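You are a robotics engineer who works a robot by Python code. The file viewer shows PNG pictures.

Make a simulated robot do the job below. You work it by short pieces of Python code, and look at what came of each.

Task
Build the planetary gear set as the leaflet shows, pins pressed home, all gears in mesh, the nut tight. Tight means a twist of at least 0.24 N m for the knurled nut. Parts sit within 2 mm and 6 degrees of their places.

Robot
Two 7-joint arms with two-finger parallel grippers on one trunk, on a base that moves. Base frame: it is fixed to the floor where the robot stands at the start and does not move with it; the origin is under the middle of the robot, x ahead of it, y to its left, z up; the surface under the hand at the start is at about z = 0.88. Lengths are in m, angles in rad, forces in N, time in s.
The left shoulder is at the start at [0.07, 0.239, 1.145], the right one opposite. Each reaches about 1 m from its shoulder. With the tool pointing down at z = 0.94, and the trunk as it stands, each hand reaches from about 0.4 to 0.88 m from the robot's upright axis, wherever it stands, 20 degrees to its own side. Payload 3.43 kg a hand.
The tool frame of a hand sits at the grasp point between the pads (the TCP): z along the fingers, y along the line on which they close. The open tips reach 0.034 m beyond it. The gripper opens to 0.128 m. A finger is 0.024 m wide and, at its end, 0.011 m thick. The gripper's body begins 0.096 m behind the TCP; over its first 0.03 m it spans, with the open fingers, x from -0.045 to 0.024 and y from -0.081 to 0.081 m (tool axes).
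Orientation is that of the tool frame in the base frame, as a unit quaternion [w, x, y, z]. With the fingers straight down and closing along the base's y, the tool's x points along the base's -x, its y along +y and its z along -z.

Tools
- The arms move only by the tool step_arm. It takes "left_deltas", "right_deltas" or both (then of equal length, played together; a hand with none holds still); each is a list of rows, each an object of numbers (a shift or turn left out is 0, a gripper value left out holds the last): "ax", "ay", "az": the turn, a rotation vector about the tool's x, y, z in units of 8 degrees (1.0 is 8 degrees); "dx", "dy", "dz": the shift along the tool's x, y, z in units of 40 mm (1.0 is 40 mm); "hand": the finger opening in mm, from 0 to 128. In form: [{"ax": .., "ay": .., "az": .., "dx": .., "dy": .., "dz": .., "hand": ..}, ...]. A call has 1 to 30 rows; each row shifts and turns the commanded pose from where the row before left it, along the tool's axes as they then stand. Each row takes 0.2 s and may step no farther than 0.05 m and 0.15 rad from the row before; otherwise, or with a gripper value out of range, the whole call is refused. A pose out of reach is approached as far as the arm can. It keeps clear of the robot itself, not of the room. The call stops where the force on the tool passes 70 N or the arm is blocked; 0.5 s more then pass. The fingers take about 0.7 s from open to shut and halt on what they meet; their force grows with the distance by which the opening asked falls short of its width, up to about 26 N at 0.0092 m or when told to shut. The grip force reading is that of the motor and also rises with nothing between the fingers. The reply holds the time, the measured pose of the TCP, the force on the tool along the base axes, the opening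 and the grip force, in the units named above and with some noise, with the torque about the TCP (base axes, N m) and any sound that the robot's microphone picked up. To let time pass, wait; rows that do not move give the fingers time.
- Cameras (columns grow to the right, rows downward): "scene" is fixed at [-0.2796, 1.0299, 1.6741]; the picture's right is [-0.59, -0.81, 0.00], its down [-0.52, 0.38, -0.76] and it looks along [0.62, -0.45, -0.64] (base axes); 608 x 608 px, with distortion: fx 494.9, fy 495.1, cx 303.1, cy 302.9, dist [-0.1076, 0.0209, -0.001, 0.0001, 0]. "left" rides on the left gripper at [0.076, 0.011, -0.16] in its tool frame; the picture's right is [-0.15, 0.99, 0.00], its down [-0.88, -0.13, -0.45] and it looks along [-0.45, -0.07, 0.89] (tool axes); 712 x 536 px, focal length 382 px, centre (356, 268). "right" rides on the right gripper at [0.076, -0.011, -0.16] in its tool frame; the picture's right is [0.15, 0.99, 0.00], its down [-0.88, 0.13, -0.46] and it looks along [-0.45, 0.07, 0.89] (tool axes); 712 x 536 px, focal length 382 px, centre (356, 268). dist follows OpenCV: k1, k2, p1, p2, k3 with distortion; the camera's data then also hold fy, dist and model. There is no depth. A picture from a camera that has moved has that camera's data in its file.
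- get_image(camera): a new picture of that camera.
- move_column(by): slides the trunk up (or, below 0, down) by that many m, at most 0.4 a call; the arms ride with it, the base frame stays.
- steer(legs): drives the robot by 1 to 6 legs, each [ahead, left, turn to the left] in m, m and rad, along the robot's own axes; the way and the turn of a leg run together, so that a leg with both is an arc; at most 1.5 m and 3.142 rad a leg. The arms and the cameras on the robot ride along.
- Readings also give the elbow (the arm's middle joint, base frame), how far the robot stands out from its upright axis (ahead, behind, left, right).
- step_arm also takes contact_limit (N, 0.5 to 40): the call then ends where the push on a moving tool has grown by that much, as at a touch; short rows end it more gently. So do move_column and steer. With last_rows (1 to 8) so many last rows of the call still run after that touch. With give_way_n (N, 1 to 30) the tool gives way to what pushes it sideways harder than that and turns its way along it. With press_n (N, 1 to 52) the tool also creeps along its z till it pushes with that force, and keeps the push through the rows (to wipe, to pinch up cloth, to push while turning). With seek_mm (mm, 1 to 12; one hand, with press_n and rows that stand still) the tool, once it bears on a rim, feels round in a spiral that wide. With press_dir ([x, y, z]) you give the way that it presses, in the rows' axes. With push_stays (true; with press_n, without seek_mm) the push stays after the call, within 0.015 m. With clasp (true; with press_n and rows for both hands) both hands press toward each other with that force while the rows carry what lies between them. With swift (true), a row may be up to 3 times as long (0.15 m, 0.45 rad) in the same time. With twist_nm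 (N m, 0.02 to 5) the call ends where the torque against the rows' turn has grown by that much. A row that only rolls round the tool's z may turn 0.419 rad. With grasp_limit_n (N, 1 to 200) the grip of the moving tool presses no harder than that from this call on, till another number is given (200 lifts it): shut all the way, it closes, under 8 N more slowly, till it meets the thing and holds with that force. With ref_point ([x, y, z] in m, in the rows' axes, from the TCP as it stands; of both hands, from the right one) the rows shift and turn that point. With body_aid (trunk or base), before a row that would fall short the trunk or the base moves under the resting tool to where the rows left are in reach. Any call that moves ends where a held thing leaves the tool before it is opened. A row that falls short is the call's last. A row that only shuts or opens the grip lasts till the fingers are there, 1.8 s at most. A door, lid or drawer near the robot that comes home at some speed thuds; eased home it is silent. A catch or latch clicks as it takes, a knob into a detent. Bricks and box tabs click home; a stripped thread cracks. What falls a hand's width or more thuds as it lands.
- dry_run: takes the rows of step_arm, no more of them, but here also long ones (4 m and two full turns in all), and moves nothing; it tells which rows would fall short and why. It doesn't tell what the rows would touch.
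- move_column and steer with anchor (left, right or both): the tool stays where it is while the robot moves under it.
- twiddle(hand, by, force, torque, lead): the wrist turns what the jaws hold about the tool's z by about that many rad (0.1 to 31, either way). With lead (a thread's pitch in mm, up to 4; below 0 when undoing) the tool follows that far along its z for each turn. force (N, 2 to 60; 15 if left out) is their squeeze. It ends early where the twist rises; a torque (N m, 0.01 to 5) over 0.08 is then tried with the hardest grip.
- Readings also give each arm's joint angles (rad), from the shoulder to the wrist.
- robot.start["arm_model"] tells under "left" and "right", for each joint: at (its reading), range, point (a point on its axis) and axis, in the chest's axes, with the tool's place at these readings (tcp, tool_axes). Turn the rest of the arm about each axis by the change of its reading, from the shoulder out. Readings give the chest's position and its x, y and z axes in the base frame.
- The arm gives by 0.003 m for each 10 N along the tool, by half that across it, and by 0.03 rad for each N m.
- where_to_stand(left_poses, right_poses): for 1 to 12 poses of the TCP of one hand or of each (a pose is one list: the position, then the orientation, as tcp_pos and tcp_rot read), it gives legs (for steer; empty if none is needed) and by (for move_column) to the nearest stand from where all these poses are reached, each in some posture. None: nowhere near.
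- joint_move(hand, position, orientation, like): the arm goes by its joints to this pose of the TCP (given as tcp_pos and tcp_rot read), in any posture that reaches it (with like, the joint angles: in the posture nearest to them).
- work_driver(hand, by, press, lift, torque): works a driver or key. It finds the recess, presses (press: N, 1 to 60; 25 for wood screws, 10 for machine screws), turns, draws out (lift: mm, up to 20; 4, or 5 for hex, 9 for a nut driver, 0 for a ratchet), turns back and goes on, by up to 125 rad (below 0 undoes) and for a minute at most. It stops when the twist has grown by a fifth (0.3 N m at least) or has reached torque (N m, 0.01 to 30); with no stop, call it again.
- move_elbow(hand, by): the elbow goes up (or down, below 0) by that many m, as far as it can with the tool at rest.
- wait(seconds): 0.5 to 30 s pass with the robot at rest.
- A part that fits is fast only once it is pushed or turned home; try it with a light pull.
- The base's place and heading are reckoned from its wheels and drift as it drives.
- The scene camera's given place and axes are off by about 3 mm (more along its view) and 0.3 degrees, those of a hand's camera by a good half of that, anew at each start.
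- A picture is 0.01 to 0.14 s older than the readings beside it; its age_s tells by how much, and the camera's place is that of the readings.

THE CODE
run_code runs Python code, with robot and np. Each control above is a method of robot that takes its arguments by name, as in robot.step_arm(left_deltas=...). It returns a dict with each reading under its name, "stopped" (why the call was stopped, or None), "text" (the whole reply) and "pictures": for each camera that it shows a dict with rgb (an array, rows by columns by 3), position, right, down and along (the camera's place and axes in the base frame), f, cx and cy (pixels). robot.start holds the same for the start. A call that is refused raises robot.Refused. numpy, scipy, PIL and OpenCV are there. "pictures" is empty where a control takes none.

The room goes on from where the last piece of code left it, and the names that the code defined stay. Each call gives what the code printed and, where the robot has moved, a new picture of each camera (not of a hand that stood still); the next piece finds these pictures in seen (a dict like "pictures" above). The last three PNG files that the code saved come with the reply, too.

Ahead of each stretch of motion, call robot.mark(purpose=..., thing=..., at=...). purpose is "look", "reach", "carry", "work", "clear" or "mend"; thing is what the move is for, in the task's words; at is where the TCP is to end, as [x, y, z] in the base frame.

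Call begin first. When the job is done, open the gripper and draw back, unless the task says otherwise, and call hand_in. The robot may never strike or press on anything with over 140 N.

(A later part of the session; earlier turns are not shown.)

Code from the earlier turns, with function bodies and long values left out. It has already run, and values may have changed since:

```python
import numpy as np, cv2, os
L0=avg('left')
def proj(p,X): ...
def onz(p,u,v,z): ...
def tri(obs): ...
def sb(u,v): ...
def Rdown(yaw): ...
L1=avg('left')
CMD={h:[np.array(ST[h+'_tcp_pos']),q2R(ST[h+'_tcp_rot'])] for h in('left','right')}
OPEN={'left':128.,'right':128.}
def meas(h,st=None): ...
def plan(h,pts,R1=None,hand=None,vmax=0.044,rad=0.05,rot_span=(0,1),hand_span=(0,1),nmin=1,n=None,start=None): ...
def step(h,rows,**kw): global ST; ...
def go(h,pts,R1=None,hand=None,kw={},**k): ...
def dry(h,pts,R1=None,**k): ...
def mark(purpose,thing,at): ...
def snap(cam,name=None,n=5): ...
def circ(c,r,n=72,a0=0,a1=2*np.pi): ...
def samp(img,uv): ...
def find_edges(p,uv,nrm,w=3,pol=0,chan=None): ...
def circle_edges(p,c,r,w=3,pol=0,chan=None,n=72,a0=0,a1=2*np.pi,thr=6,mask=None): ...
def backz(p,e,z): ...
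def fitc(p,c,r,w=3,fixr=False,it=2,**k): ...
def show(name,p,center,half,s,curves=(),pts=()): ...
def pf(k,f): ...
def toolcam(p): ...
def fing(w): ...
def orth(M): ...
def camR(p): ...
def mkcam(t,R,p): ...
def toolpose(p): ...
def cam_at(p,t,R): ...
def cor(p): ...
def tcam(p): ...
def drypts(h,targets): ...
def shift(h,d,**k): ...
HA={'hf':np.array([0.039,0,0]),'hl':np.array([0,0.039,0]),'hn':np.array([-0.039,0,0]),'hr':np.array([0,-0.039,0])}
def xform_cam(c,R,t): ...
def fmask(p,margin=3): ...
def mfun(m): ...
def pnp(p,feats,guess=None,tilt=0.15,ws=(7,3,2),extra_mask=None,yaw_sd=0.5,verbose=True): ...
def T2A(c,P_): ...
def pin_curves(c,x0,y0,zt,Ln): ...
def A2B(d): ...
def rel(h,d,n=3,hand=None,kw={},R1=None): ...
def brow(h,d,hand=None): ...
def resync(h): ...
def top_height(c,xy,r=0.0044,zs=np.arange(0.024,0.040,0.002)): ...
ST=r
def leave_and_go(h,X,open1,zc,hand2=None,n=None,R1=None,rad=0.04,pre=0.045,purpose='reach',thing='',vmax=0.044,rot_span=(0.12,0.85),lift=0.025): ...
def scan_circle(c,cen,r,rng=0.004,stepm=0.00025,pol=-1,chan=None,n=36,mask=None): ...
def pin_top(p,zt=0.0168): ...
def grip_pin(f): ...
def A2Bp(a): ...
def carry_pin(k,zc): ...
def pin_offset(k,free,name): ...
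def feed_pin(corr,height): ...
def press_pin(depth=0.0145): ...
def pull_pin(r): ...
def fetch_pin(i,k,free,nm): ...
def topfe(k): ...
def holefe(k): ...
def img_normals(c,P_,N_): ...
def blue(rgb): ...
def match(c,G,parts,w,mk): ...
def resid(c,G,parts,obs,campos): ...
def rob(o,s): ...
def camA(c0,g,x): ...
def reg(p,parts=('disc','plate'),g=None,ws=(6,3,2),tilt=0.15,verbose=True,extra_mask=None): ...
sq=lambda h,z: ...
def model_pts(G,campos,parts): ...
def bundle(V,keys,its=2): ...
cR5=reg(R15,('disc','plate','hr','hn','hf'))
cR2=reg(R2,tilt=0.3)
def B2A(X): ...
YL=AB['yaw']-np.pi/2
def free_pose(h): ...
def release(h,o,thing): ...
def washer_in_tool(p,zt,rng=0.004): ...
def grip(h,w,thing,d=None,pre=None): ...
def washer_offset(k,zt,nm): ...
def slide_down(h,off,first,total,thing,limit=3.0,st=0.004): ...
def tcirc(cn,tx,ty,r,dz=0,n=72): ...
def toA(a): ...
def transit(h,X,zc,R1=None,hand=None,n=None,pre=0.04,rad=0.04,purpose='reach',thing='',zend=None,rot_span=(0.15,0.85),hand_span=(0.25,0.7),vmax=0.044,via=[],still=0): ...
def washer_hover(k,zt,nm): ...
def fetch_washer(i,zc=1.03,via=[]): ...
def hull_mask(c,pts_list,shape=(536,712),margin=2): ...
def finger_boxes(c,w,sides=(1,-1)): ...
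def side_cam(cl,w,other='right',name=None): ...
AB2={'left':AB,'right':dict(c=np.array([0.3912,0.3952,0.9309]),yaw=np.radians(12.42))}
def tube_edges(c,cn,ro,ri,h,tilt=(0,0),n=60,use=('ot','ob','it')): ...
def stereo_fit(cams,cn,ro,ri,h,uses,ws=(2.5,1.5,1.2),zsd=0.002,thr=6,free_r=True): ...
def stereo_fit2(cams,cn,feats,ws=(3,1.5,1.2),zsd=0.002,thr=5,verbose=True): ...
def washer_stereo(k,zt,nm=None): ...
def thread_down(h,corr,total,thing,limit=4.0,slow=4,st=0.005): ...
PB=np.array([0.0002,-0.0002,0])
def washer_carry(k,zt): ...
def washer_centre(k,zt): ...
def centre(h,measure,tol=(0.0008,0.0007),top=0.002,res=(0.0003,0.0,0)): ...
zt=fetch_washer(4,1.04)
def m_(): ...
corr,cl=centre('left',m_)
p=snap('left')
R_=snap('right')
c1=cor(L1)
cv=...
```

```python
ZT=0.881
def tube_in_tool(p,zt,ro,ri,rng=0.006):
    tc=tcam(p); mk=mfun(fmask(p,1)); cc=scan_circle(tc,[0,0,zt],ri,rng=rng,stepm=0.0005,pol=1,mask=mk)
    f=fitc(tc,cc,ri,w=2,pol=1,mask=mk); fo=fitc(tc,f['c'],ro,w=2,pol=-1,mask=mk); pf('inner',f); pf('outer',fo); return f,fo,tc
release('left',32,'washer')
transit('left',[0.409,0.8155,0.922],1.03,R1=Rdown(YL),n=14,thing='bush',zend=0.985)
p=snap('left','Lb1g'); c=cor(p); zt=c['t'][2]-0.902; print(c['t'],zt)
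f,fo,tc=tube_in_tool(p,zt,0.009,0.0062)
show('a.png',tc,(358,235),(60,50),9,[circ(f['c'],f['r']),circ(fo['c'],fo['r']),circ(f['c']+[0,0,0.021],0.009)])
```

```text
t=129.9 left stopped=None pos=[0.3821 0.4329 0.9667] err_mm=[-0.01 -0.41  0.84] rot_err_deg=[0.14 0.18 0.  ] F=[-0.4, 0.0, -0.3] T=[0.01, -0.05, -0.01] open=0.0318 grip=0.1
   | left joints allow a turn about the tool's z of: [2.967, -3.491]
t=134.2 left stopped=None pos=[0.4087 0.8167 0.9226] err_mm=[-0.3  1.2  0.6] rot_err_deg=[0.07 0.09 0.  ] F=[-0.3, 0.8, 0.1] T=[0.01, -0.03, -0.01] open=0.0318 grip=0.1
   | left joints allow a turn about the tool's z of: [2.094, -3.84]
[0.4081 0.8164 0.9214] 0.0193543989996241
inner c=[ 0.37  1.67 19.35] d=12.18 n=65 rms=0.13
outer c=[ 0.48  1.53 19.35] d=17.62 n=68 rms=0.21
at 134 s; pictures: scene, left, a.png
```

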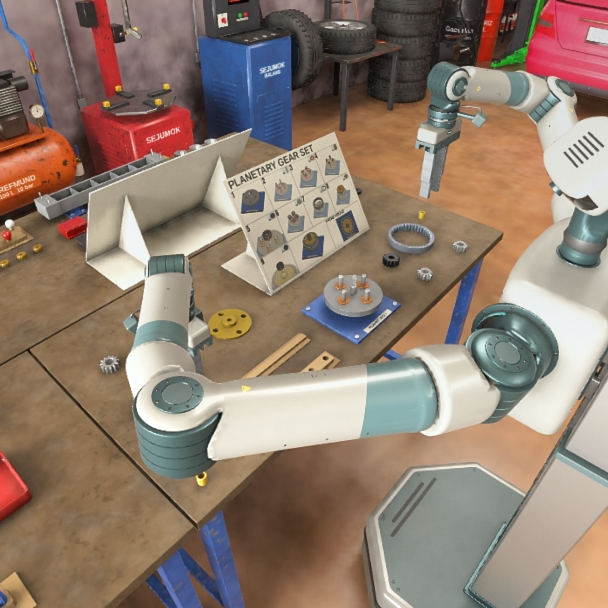

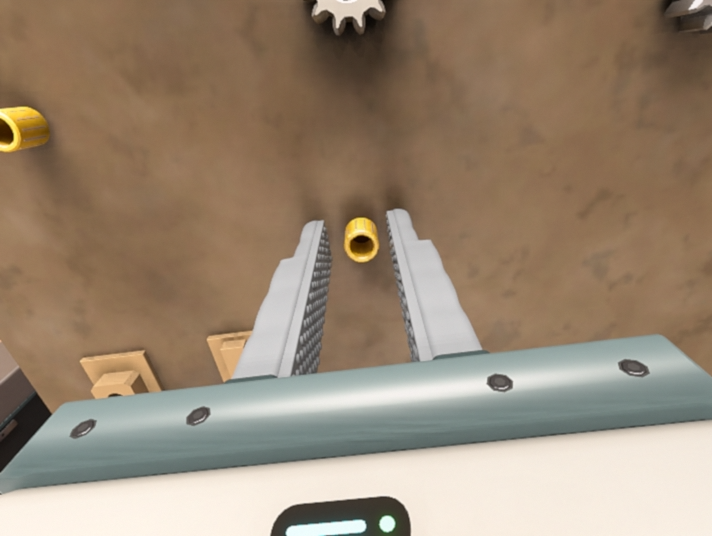

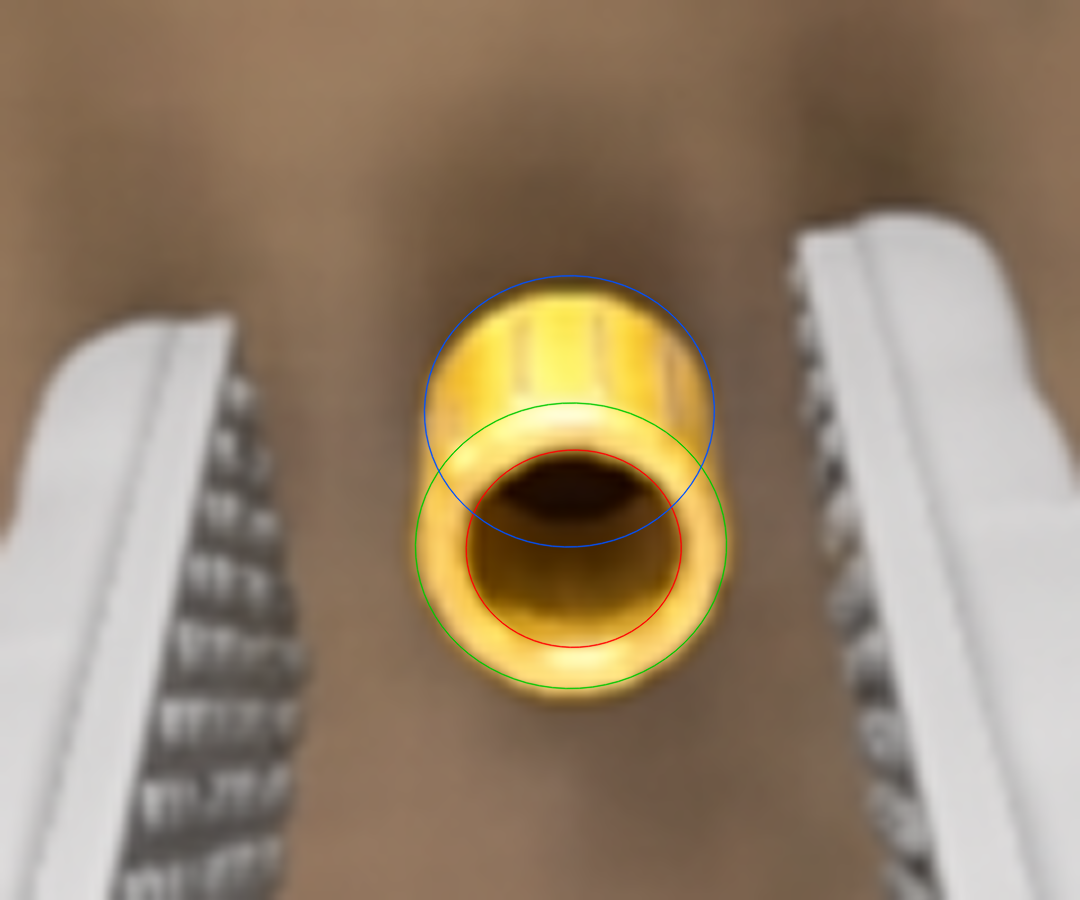

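```python
YEL=[-0.5,-0.5,1.0]
def bush_stereo(h,k,zt,nm=None):
    other='right' if h=='left' else 'left'
    p=snap(h,nm); p['open']=0.017; cl=reg(p,g=AB2[h]); cl['mask']=fmask(p,1); cr=side_cam(cl,0.017,other)
    tc=tcam(p); cc=scan_circle(tc,[0,0,zt],0.0062,rng=0.004,stepm=0.0004,pol=1,mask=mfun(cl['mask']))
    fe=[(0.009,-0.0007,-1,YEL),(0.009,-0.0193,1,YEL),(0.0063,0,1,1)]
    cn,E=stereo_fit2([cl,cr],T2A(cl,cc)[0],[fe,fe])
    cv=[circ(cn-[0,0,0.0007],0.009),circ(cn,0.0063),circ(HA[k]+[0,0,0.031],0.0045),circ(HA[k]+[0,0,0.002],0.014),circ(cn-[0,0,0.0193],0.009)]
    show('a.png',cl,(358,228),(40,40),11,cv,[E[0]]); show('b.png',cr,HA[k]+[0,0,0.03],(40,35),12,cv,[E[1]])
    off=cn-HA[k]-[0,0,0.031+0.020]; print('off',np.round(off*1e3,2),'zt',(cl['t'][2]-cn[2])*1e3); return off,cl
def bush_carry(k,zt,n=15):
    X=A2Bp(HA[k]+[0,0,0.031+0.006+zt+0.020])
    transit('left',X,1.0,R1=Rdown(YL),n=n,purpose='carry',thing='bush',zend=1.032,via=[A2Bp([HA[k][0]*0.8,0.11+HA[k][1]*0.5,0.0])*[1,1,0]+[0,0,1.032]],rad=0.04,still=1)
r=grip('left',0,'bush',d=[0,f['c'][1]-0.0002,0],pre=25)
assert 0.014<r['left_opening']<0.02
bush_carry('hf',zt)
off,cl=bush_stereo('left','hf',zt,'Lb1h')
```

```text
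t=134.8 left stopped=None pos=[0.4097 0.8174 0.9221] err_mm=[-0.74  1.58  0.1 ] rot_err_deg=[0.14 0.18 0.  ] F=[-0.8, -0.3, -0.3] T=[0.01, -0.04, 0.01] open=0.0166 grip=26.2
   | left joints allow a turn about the tool's z of: [2.094, -3.84]
t=139.0 left stopped=None pos=[0.4302 0.4025 1.0066] err_mm=[ 1.82 -1.14 -0.75] rot_err_deg=[0.07 0.09 0.16] F=[0.4, -0.2, -1.1] T=[-0.02, 0.0, 0.03] open=0.0166 grip=26.0
   | left joints allow a turn about the tool's z of: [2.967, -3.665]
carrier [390.26 395.76 930.62] yaw 12.56 tilt [-0.08  0.06] | tool in A [40.56 -2.53 75.96] {'disc': (63, -0.0, 0.13), 'plate': (70, 0.01, 0.12)}
  fit [41.09 -2.15 54.46] moved [ 0.14 -1.25 -2.15 -0.29] [(5, -0.08, 0.09), (18, 0.09, 0.11), (22, -0.11, 0.27), (11, 0.11, 0.11), (4, -0.08, 0.26), (4, 1.16, 1.16)]
off [ 2.09 -2.15  3.46] zt 21.500265541831876
at 139 s; pictures: scene, left, a.png, b.png
```

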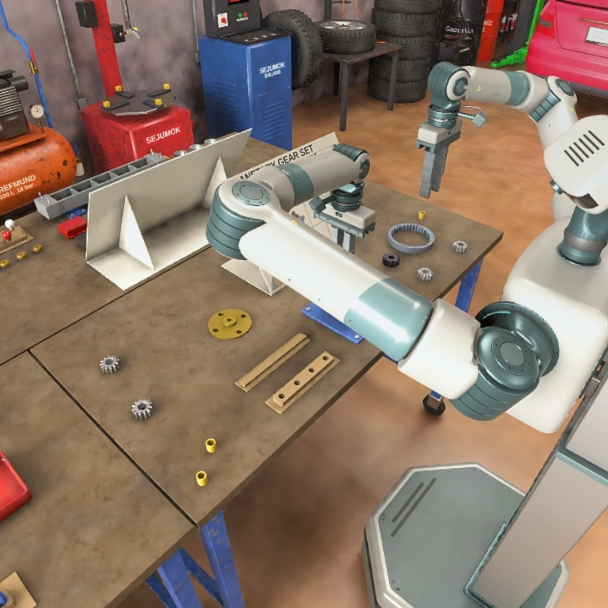

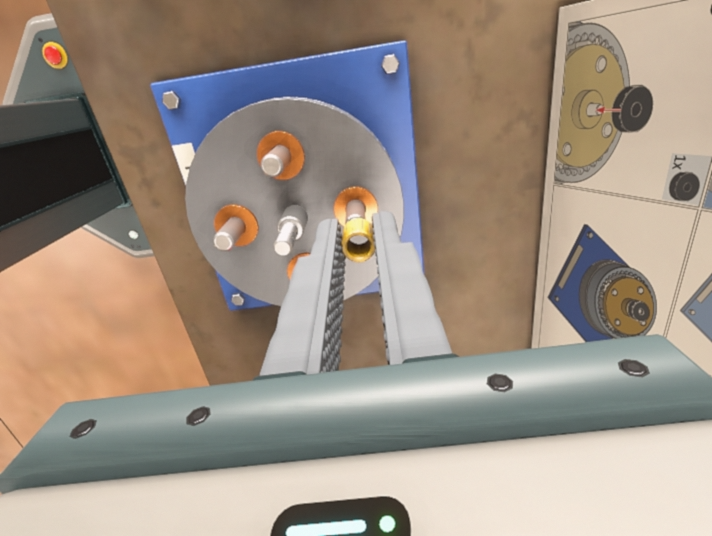

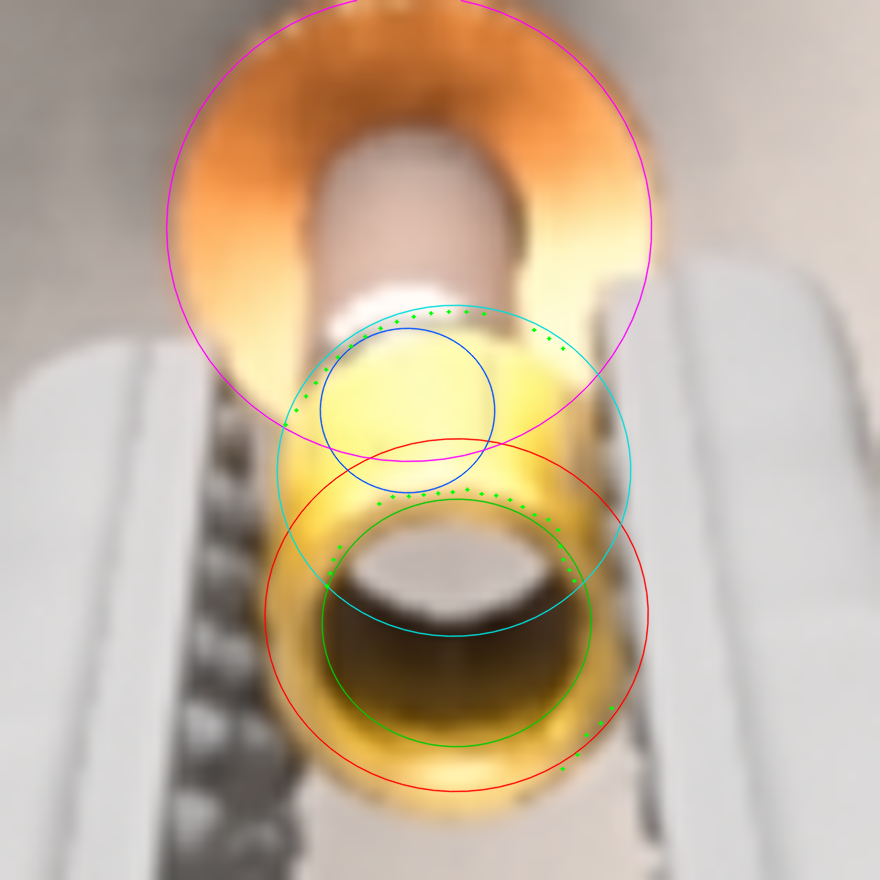

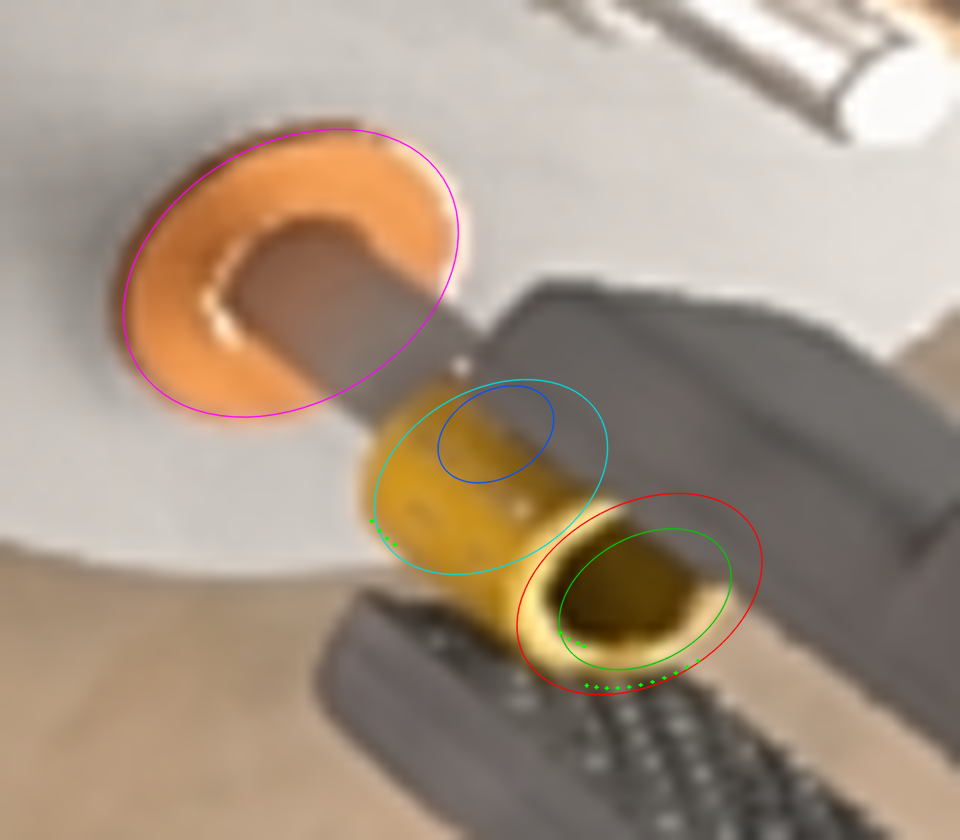

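```python
def side_cam(cl,w,other='right',name=None):
    p=snap(other,name); p['open']=OPEN[other]*1e-3; c0=reg(p,verbose=False,ws=(4,),g=AB2[other])
    m=hull_mask(c0,finger_boxes(cl,w)); c=reg(p,extra_mask=m,g=AB2[other],tilt=0.1,verbose=False)
    near=1 if (cl['R'][:,1]@(c['position']-cl['t']))>0 else -1
    c['mask']=hull_mask(c,finger_boxes(cl,w+0.002,(near,)),margin=0); return c
def near_mask(p):
    tc=tcam(p); return hull_mask(tc,finger_boxes(tc,p['open']+0.003)[:4],margin=0)
def bush_stereo(h,k,zt,nm=None):
    other='right' if h=='left' else 'left'
    p=snap(h,nm); p['open']=0.017; cl=reg(p,g=AB2[h]); cl['mask']=near_mask(p); cr=side_cam(cl,0.017,other)
    fe=[(0.009,-0.0007,-1,YEL),(0.009,-0.0193,1,YEL)]
    cn,E=stereo_fit2([cl,cr],T2A(cl,[0,0,zt])[0],[fe,fe],ws=(5,3,2,2),thr=4)
    cv=[circ(cn-[0,0,0.0007],0.009),circ(cn,0.0063),circ(HA[k]+[0,0,0.031],0.0045),circ(HA[k]+[0,0,0.002],0.014),circ(cn-[0,0,0.0193],0.009)]
    show('a.png',cl,(358,228),(40,40),11,cv,[E[0]]); show('b.png',cr,HA[k]+[0,0,0.03],(40,35),12,cv,[E[1]])
    off=cn-HA[k]-[0,0,0.031+0.020]; print('off',np.round(off*1e3,2),'in tool',np.round(cl['R'].T@(cn-cl['t'])*1e3,2)); return off,cl
off,cl=bush_stereo('left','hf',0.0205,'Lb1h')
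```

```text
carrier [390.26 395.75 930.64] yaw 12.58 tilt [-0.07  0.05] | tool in A [40.56 -2.53 75.93] {'disc': (63, -0.0, 0.14), 'plate': (70, 0.01, 0.12)}
  fit [40.44 -3.32 54.19] moved [-0.12 -0.82 -1.24 -0.17] [(24, 0.13, 0.5), (25, 0.07, 0.27), (16, -0.07, 0.26), (16, -0.1, 0.27)]
off [ 1.44 -3.32  3.19] in tool [-0.83 -0.12 21.74]
at 139 s; pictures: a.png, b.png
```

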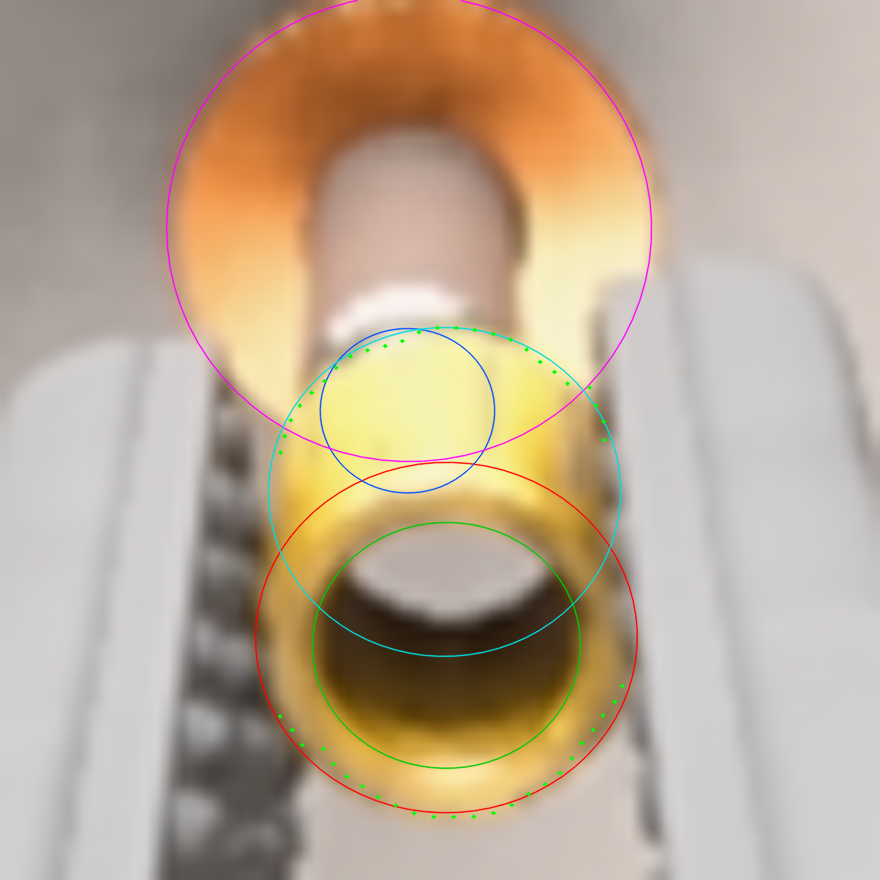

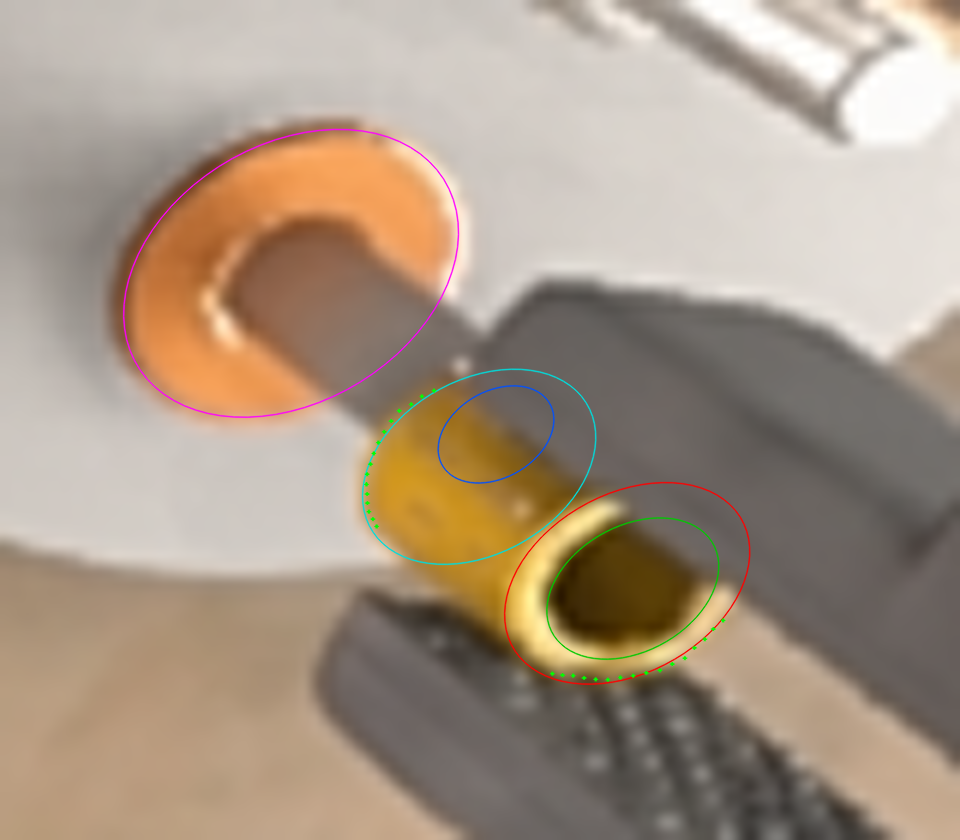

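```python
def centre(h,measure,tol=(0.0009,0.0009),top=0.002,first=None):
    off,cl=first or measure()
    for i in range(3):
        e=off
        if i>0 and abs(e[0])<tol[0] and abs(e[1])<tol[1]: break
        dz=max(0.0006,off[2]-top) if i==0 else min(0.001,max(0.0,off[2]-0.0008)); g=1 if i==0 else 0.8
        step(h,[brow(h,A2B([-g*e[0],-g*e[1],-dz/2])),brow(h,[0,0,-dz/2]),dict(dz=0)])
        off,cl=measure()
    return -0.7*off,off,cl
def seat_bush(h,k,zt,first=None):
    def m_():
        o,c=bush_stereo(h,k,zt); return o-PB*0.5,c
    corr,off,cl=centre(h,m_,first=first)
    if max(abs(off[0]),abs(off[1]))<0.001:
        r=thread_down(h,corr,off[2]+0.029+0.0005,'bush',limit=5)
        o,c=bush_stereo(h,k,zt); print('bush bottom above the disc',(o[2]+0.031)*1e3); return o[2]+0.031
hb=seat_bush('left','hf',0.0215,(off-PB*0.5,cl))
```

```text
t=139.7 left stopped=None pos=[0.4278 0.4052 1.0068] err_mm=[ 1.42 -1.3   0.63] rot_err_deg=[0.07 0.09 0.16] F=[-0.4, 0.8, -0.8] T=[0.0, -0.02, 0.0] open=0.0166 grip=26.1
   | left joints allow a turn about the tool's z of: [2.967, -3.665]
carrier [390.12 394.55 931.  ] yaw 12.56 tilt [-0.07  0.04] | tool in A [39.25  2.25 75.08] {'disc': (59, -0.0, 0.12), 'plate': (68, -0.0, 0.13)}
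  fit [39.24  1.44 53.19] moved [-0.03 -0.84 -0.4  -0.09] [(24, 0.15, 0.56), (25, 0.08, 0.2), (16, -0.08, 0.08), (18, -0.08, 0.2)]
off [0.24 1.44 2.19] in tool [-0.84 -0.03 21.9 ]
t=140.4 left stopped=None pos=[0.4284 0.4042 1.0051] err_mm=[ 1.87 -1.07 -0.07] rot_err_deg=[0.07 0.09 0.16] F=[0.6, 0.3, 0.1] T=[-0.02, -0.01, -0.02] open=0.0168 grip=26.2
   | left joints allow a turn about the tool's z of: [2.967, -3.665]
carrier [390.97 394.91 930.98] yaw 12.51 tilt [-0.08  0.06] | tool in A [38.95  1.27 74.08] {'disc': (59, -0.0, 0.13), 'plate': (68, -0.0, 0.11)}
  fit [38.89  0.56 52.25] moved [-0.07 -0.76 -0.33 -0.11] [(24, 0.19, 0.57), (25, 0.07, 0.16), (16, -0.1, 0.1), (17, -0.21, 0.24)]
off [-0.11  0.56  1.25] in tool [-0.76 -0.07 21.83]
t=142.6 left stopped=None pos=[0.427  0.4043 0.9767] err_mm=[ 0.22 -0.55  2.28] rot_err_deg=[0.16 0.02 0.16] F=[0.7, -0.3, 3.3] T=[-0.01, 0.03, 0.03] open=0.0168 grip=26.2
   | left joints allow a turn about the tool's z of: [2.967, -3.665]
carrier [389.64 395.12 931.68] yaw 12.55 tilt [-0.09  0.06] | tool in A [38.67  0.82 44.59] {'disc': (51, -0.12, 0.14), 'plate': (65, 0.0, 0.12)}
  fit [38.68 -0.11 22.66] moved [-0.03 -0.99 -0.42  0.12] [(14, -0.13, 0.31), (24, -0.06, 0.2), (7, -0.01, 0.13), (9, -0.02, 0.03)]
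off [ -0.32  -0.11 -28.34] in tool [-0.99 -0.03 21.92]
bush bottom above the disc 2.664055931377977
at 143 s; pictures: scene, left, a.png, b.png
```

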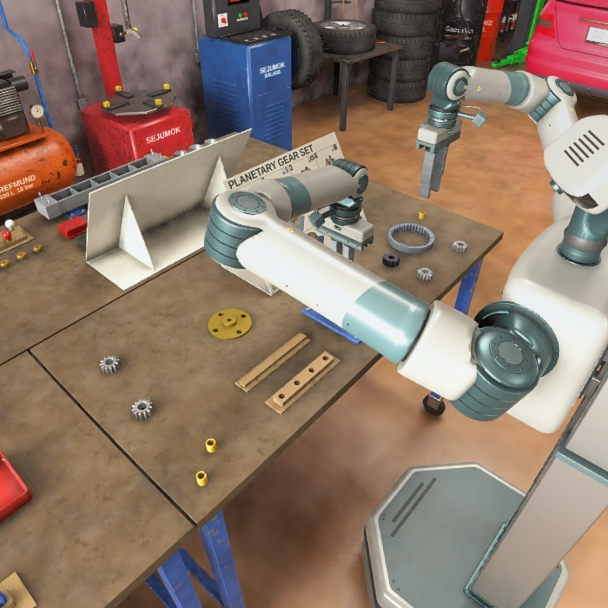

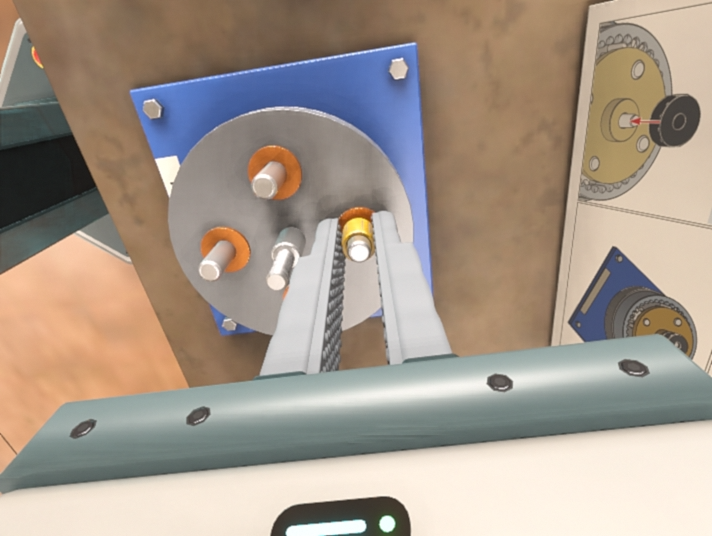

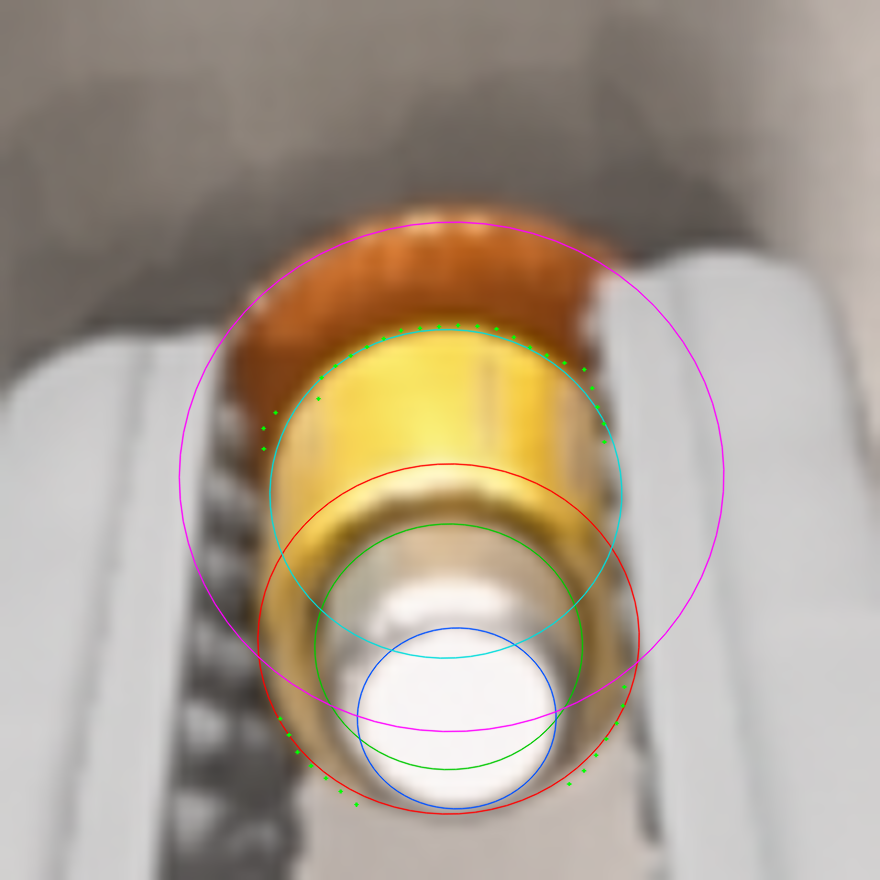

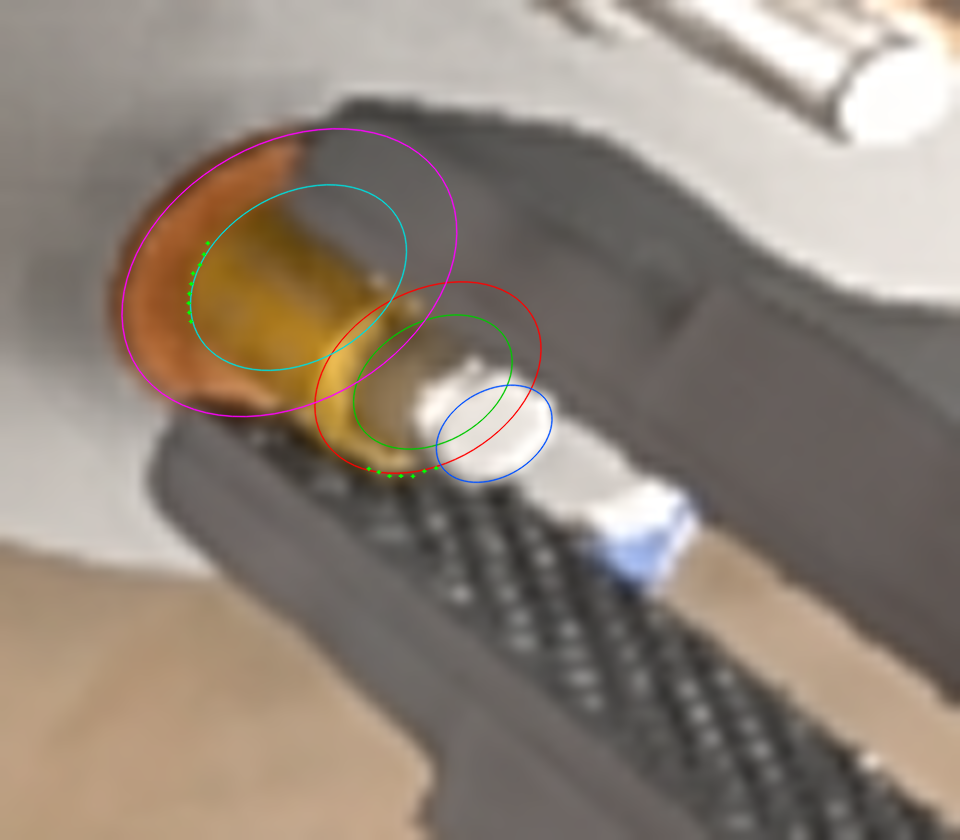

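```python
def fetch_bush(xy,n=15,zc=1.04):
    X=np.r_[xy,0.921]
    p0=CMD['left'][0]; dry('left',[[p0[0],p0[1],zc],[X[0],X[1],0.985],X],Rdown(YL),n=n)
    transit('left',X,zc,R1=Rdown(YL),hand=32,n=n,thing='bush',zend=0.985)
    p=snap('left'); c=cor(p); zt=c['t'][2]-0.9005; print(c['t'],zt)
    f,fo,tc=tube_in_tool(p,zt,0.009,0.0062)
    assert np.abs(f['c'][:2]).max()<0.0045
    r=grip('left',0,'bush',d=[0.6*f['c'][0],f['c'][1]-0.0002,0],pre=25)
    assert 0.014<r['left_opening']<0.02
    return zt
def first_meas(h,k,zt):
    off,cl=bush_stereo(h,k,zt); lag=cl['t']-B2A(CMD[h][0]); lag[2]=0; print('lag',lag*1e3)
    return off-PB*0.5-0.35*lag,cl
def bush_carry(k,zt,n=15):
    X=A2Bp(HA[k]+[0,0,0.031+0.008+zt+0.020])
    transit('left',X,1.0,R1=Rdown(YL),n=n,purpose='carry',thing='bush',zend=1.034,via=[A2Bp([HA[k][0]*0.8-0.015,0.11+HA[k][1]*0.5,0.0])*[1,1,0]+[0,0,1.034]],rad=0.04,still=1)
release('left',26,'bush')
zt=fetch_bush([0.2425,0.8597]); print(ST['left_elbow'],ST['left_joint angles'])
bush_carry('hn',zt,16)
hb=seat_bush('left','hn',zt,first_meas('left','hn',zt))
```

```text
t=143.6 left stopped=None pos=[0.427  0.4047 0.9768] err_mm=[ 0.22 -0.15  2.38] rot_err_deg=[0.14 0.18 0.16] F=[0.1, 0.4, -1.1] T=[-0.03, 0.0, -0.02] open=0.0258 grip=0.0
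   | left joints allow a turn about the tool's z of: [2.967, -3.665]
18 every row is in reach
t=148.4 left stopped=None pos=[0.2415 0.8592 0.917 ] err_mm=[-1.  -0.5 -4. ] rot_err_deg=[0. 0. 0.] F=[0.0, 0.4, 0.2] T=[0.02, 0.0, 0.04] open=0.0317 grip=0.1
   | left joints allow a turn about the tool's z of: [2.094, -3.84]
[0.2418 0.8591 0.9174] 0.016860252920011365
inner c=[ 2.83  0.61 16.86] d=12.33 n=69 rms=0.10
outer c=[ 2.93  0.68 16.86] d=17.74 n=66 rms=0.21
t=149.3 left stopped=None pos=[0.2412 0.8592 0.919 ] err_mm=[-1.34 -2.25 -2.  ] rot_err_deg=[0. 0. 0.] F=[-0.2, 0.2, 0.0] T=[0.01, 0.01, 0.0] open=0.0165 grip=26.7
   | left joints allow a turn about the tool's z of: [2.094, -3.84]
[-0.0807, 0.9699, 1.1565] [1.852, 1.475, -1.827, 2.126, 1.604, -1.576, -0.92]
t=154.3 left stopped=None pos=[0.3545 0.3875 1.0039] err_mm=[ 2.28  0.74 -2.96] rot_err_deg=[0.14 0.18 0.  ] F=[-0.6, -0.2, 0.5] T=[0.0, 0.01, 0.0] open=0.0165 grip=26.3
   | left joints allow a turn about the tool's z of: [3.142, -3.665]
carrier [389.87 394.78 930.66] yaw 12.4 tilt [-0.05  0.03] | tool in A [-36.33   0.04  72.5 ] {'disc': (62, -0.01, 0.13), 'plate': (66, 0.0, 0.13)}
  fit [-36.57   2.17  54.22] moved [-0.21  2.08 -1.43 -0.17] [(24, -0.05, 0.19), (25, -0.05, 0.18), (19, 0.18, 0.21), (21, 0.44, 0.44)]
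off [2.43 2.17 3.22] in tool [ 2.08 -0.21 18.29]
lag [2.6732 0.0435 0.    ]
t=155.1 left stopped=None pos=[0.3531 0.3845 1.0042] err_mm=[ 1.75  0.24 -1.45] rot_err_deg=[0.16 0.02 0.  ] F=[0.7, 0.5, -1.8] T=[-0.02, 0.02, -0.02] open=0.0165 grip=26.4
   | left joints allow a turn about the tool's z of: [3.142, -3.665]
carrier [389.88 394.33 930.78] yaw 12.47 tilt [-0.06 -0.01] | tool in A [-38.19  -1.79  72.2 ] {'disc': (60, 0.01, 0.13), 'plate': (65, -0.0, 0.12)}
  fit [-38.51   0.38  53.88] moved [-0.31  2.14 -1.46 -0.11] [(23, 0.05, 0.2), (24, 0.04, 0.34), (20, 0.01, 0.12), (18, 0.07, 0.23)]
off [0.49 0.38 2.88] in tool [ 2.13 -0.31 18.32]
t=157.8 left stopped=None pos=[0.3536 0.3838 0.9733] err_mm=[ 2.45 -0.07  0.03] rot_err_deg=[0.14 0.18 0.  ] F=[-1.3, 0.2, 2.2] T=[0.0, 0.04, 0.0] open=0.0165 grip=25.5
   | left joints allow a turn about the tool's z of: [3.142, -3.665]
carrier [390.53 394.16 931.82] yaw 12.44 tilt [-0.08  0.04] | tool in A [-38.44  -2.29  40.75] {'disc': (54, 0.01, 0.23), 'plate': (60, -0.01, 0.11)}
  fit [-38.52   0.04  23.21] moved [-0.06  2.29 -0.68  0.06] [(10, -0.23, 0.5), (25, -0.02, 0.24), (6, 0.13, 0.19), (1, -0.57, 0.57)]
off [  0.48   0.04 -27.79] in tool [ 2.29 -0.05 17.55]
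bush bottom above the disc 3.2074436128045023
at 158 s; pictures: scene, left, a.png, b.png
```

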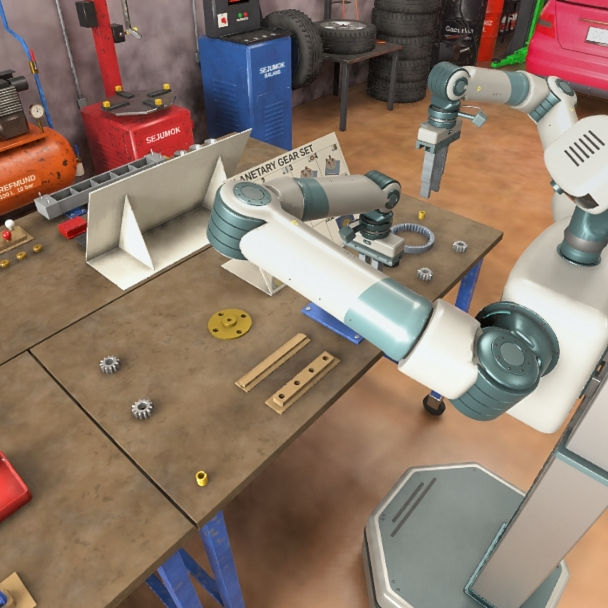

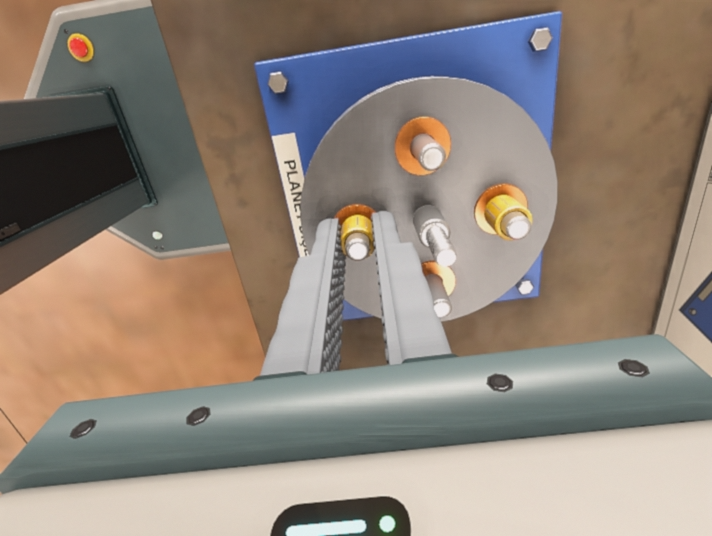

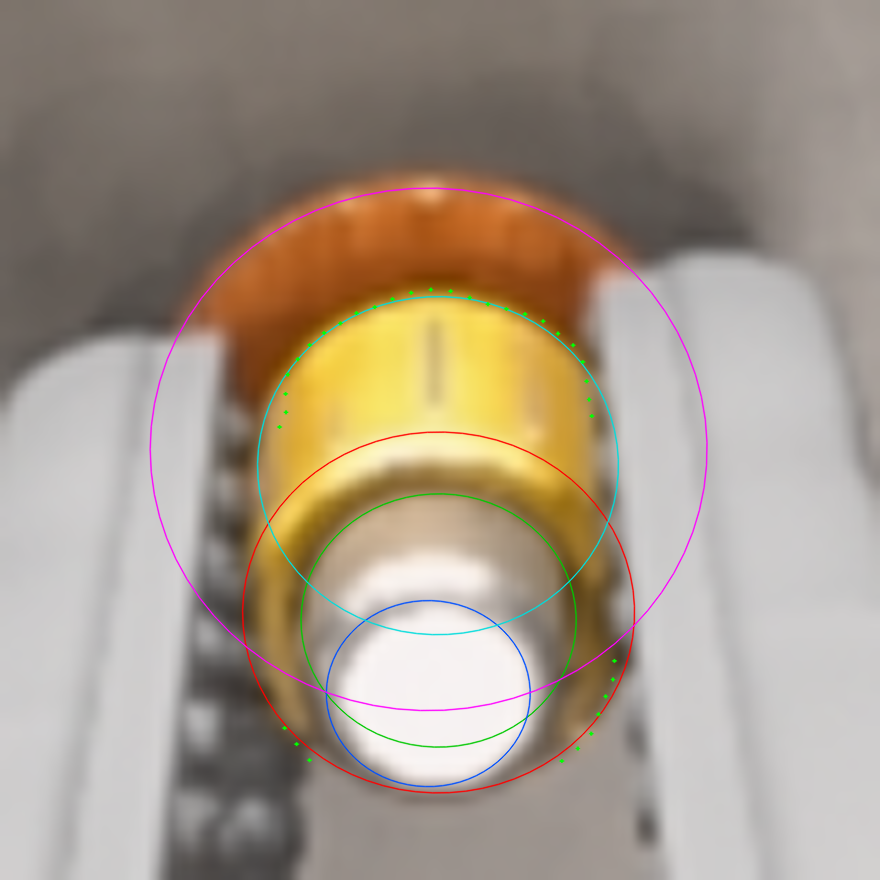

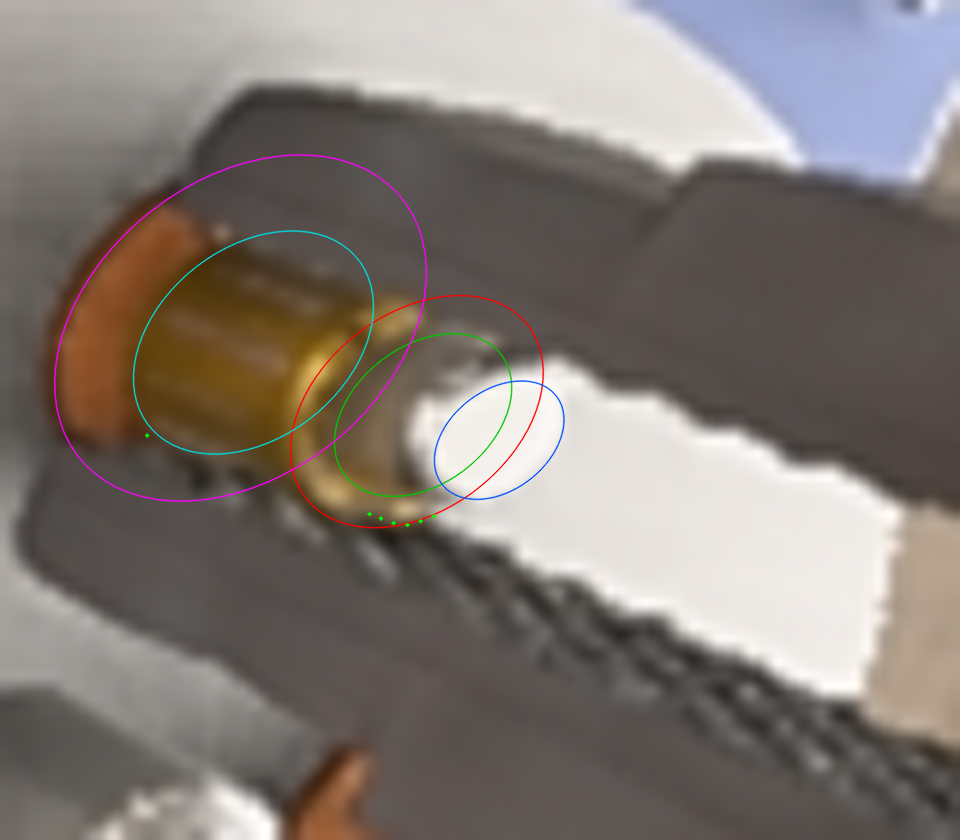

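```python
CMD['left'][0]+=np.array([0.0017,0.0003,-0.0012])
def release(h,o,thing):
    mark('clear',thing,meas(h)[0]); return step(h,[dict(hand=o)])
def grip(h,w,thing,d=None,pre=None):
    mark('reach',thing,CMD[h][0]); rows=[]
    if d is not None and np.linalg.norm(d)>0.0007: rows.append(dict(dx=d[0]/0.04,dy=d[1]/0.04,dz=d[2]/0.04,**({'hand':pre} if pre else {})))
    return step(h,rows+[dict(hand=w)])
def trim(h,g=0.3): CMD[h][0]=CMD[h][0]+g*(meas(h)[0]-CMD[h][0])
release('left',26,'bush')
X=np.array([0.1927,0.9075,0.922]); p0=CMD['left'][0]
rows,end=plan('left',[[p0[0],p0[1],1.04],[X[0],X[1],0.975],X],Rdown(YL),n=18)
Xb=A2Bp(HA['hl']+[0,0,0.08])
rows2,_=plan('left',[[X[0],X[1],0.975],A2Bp([-0.02,0.13,0.103]),Xb*[1,1,0]+[0,0,1.034],Xb],start=end,n=12,vmax=0.07)
print(len(rows),robot.dry_run(left_deltas=rows)['text']); print(robot.dry_run(left_deltas=(rows+rows2)[:30])['text'])
```

```text
t=158.3 left stopped=None pos=[0.3526 0.3847 0.9718] err_mm=[-0.25  0.53 -0.27] rot_err_deg=[0.14 0.18 0.16] F=[0.5, 0.0, 0.2] T=[0.02, 0.0, 0.01] open=0.0255 grip=0.0
   | left joints allow a turn about the tool's z of: [3.142, -3.665]
20 every row is in reach
every row is in reach
at 158 s; pictures: scene, left
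```

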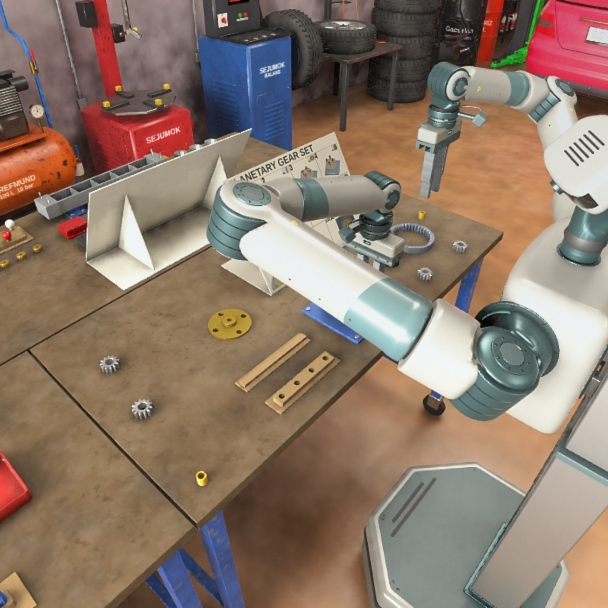

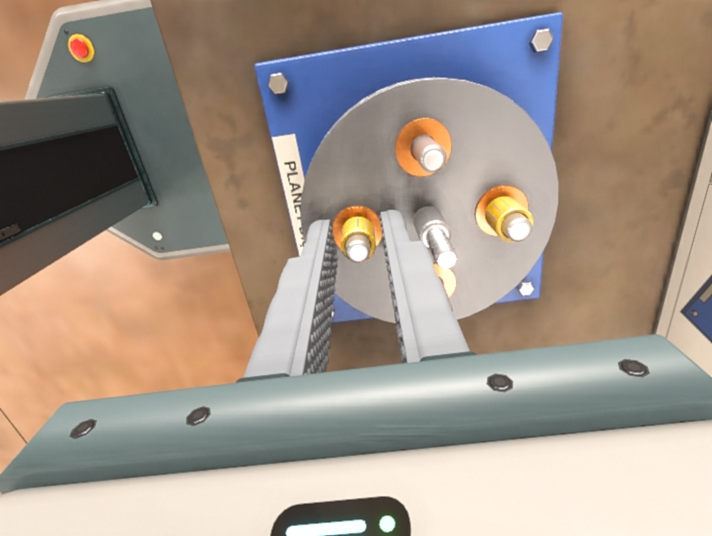

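```python
def fetch_bush(xy,n=15,zc=1.04):
    X=np.r_[xy,0.9225]
    transit('left',X,zc,R1=Rdown(YL),hand=32,n=n,thing='bush',zend=0.975)
    p=snap('left'); c=cor(p); zt=c['t'][2]-0.9005; print(c['t'],zt)
    f,fo,tc=tube_in_tool(p,zt,0.009,0.0062)
    assert np.abs(f['c'][:2]).max()<0.005
    r=grip('left',0,'bush',d=[0.6*f['c'][0],f['c'][1]-0.0002,0],pre=25); trim('left')
    assert 0.014<r['left_opening']<0.02
    return zt
zt=fetch_bush([0.1927,0.9075],n=20); print(ST['left_elbow'],ST['left_joint angles'])
bush_carry('hl',zt,18)
hb=seat_bush('left','hl',zt,first_meas('left','hl',zt)); print(ST['left_elbow'],ST['left_joint angles'])
```

```text
t=163.8 left stopped=None pos=[0.192  0.9077 0.9219] err_mm=[-0.7  0.2 -0.6] rot_err_deg=[ 0.09 -0.07  0.16] F=[-0.2, 0.2, -0.1] T=[-0.01, 0.02, -0.01] open=0.0326 grip=0.0
   | left joints allow a turn about the tool's z of: [1.92, -4.014]
[0.1921 0.9079 0.9221] 0.021580604773982714
inner c=[ 0.07  0.65 21.58] d=12.32 n=72 rms=0.08
outer c=[ 0.2   0.65 21.58] d=17.82 n=59 rms=0.16
t=164.3 left stopped=None pos=[0.1922 0.9078 0.9216] err_mm=[-0.5  0.3 -0.9] rot_err_deg=[-0.07 -0.09  0.  ] F=[-0.3, -0.1, -0.1] T=[-0.02, -0.03, 0.01] open=0.017 grip=25.8
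   | left joints allow a turn about the tool's z of: [1.92, -4.014]
[-0.1399, 0.9629, 1.1392] [1.801, 1.63, -1.744, 2.107, 1.588, -1.627, -1.087]
t=169.2 left stopped=None pos=[0.3836 0.4353 1.0089] err_mm=[ 1.74  2.02 -2.68] rot_err_deg=[-0.02  0.16  0.25] F=[-0.2, -1.1, 0.4] T=[0.02, -0.04, 0.02] open=0.017 grip=25.9
   | left joints allow a turn about the tool's z of: [3.142, -3.665]
carrier [390.35 394.73 930.57] yaw 12.55 tilt [-0.03  0.04] | tool in A [ 1.3  41.21 78.88] {'disc': (58, -0.0, 0.13), 'plate': (67, 0.0, 0.11)}
  fit [ 1.02 40.99 56.69] moved [-0.22 -0.22 -0.6  -0.03] [(25, 0.04, 0.41), (25, 0.06, 0.28), (18, 0.09, 0.44), (17, -0.03, 0.1)]
off [1.02 1.99 5.69] in tool [-0.22 -0.22 22.18]
lag [1.2958 2.2084 0.    ]
t=170.1 left stopped=None pos=[0.382  0.4329 1.0072] err_mm=[ 0.31  1.01 -0.69] rot_err_deg=[0.   0.   0.25] F=[0.1, 0.2, 0.4] T=[0.02, -0.01, 0.0] open=0.017 grip=25.8
   | left joints allow a turn about the tool's z of: [3.142, -3.665]
carrier [390.83 394.77 930.99] yaw 12.61 tilt [-0.04 -0.02] | tool in A [ 0.69 39.55 76.14] {'disc': (58, -0.01, 0.12), 'plate': (67, 0.0, 0.1)}
  fit [ 0.42 39.28 54.04] moved [-0.25 -0.28 -0.52 -0.04] [(25, 0.01, 0.43), (22, -0.03, 0.2), (14, 0.01, 0.49), (19, -0.04, 0.32)]
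off [0.42 0.28 3.04] in tool [-0.28 -0.25 22.1 ]
t=172.5 left stopped=None pos=[0.3832 0.4326 0.9763] err_mm=[1.67 1.02 0.96] rot_err_deg=[0.23 0.11 0.09] F=[-0.2, 1.7, 2.5] T=[0.08, -0.01, -0.01] open=0.017 grip=25.9
   | left joints allow a turn about the tool's z of: [2.967, -3.491]
carrier [390.56 394.78 931.37] yaw 12.46 tilt [-0.04 -0.01] | tool in A [ 0.23 38.56 44.88] {'disc': (56, -0.01, 0.13), 'plate': (67, -0.01, 0.01)}
  fit [ 0.11 39.3  24.94] moved [-0.09  0.66  1.64  0.04] [(12, -0.09, 0.41), (25, -0.04, 0.25), (3, 1.09, 1.09), (6, 0.66, 0.83)]
off [  0.11   0.3  -26.06] in tool [ 0.67 -0.09 19.94]
bush bottom above the disc 4.938952316331551
[0.297, 0.7583, 1.2387] [1.812, 0.401, -1.649, 2.063, 1.772, -1.484, 0.077]
at 172 s; pictures: scene, left, a.png, b.png
```

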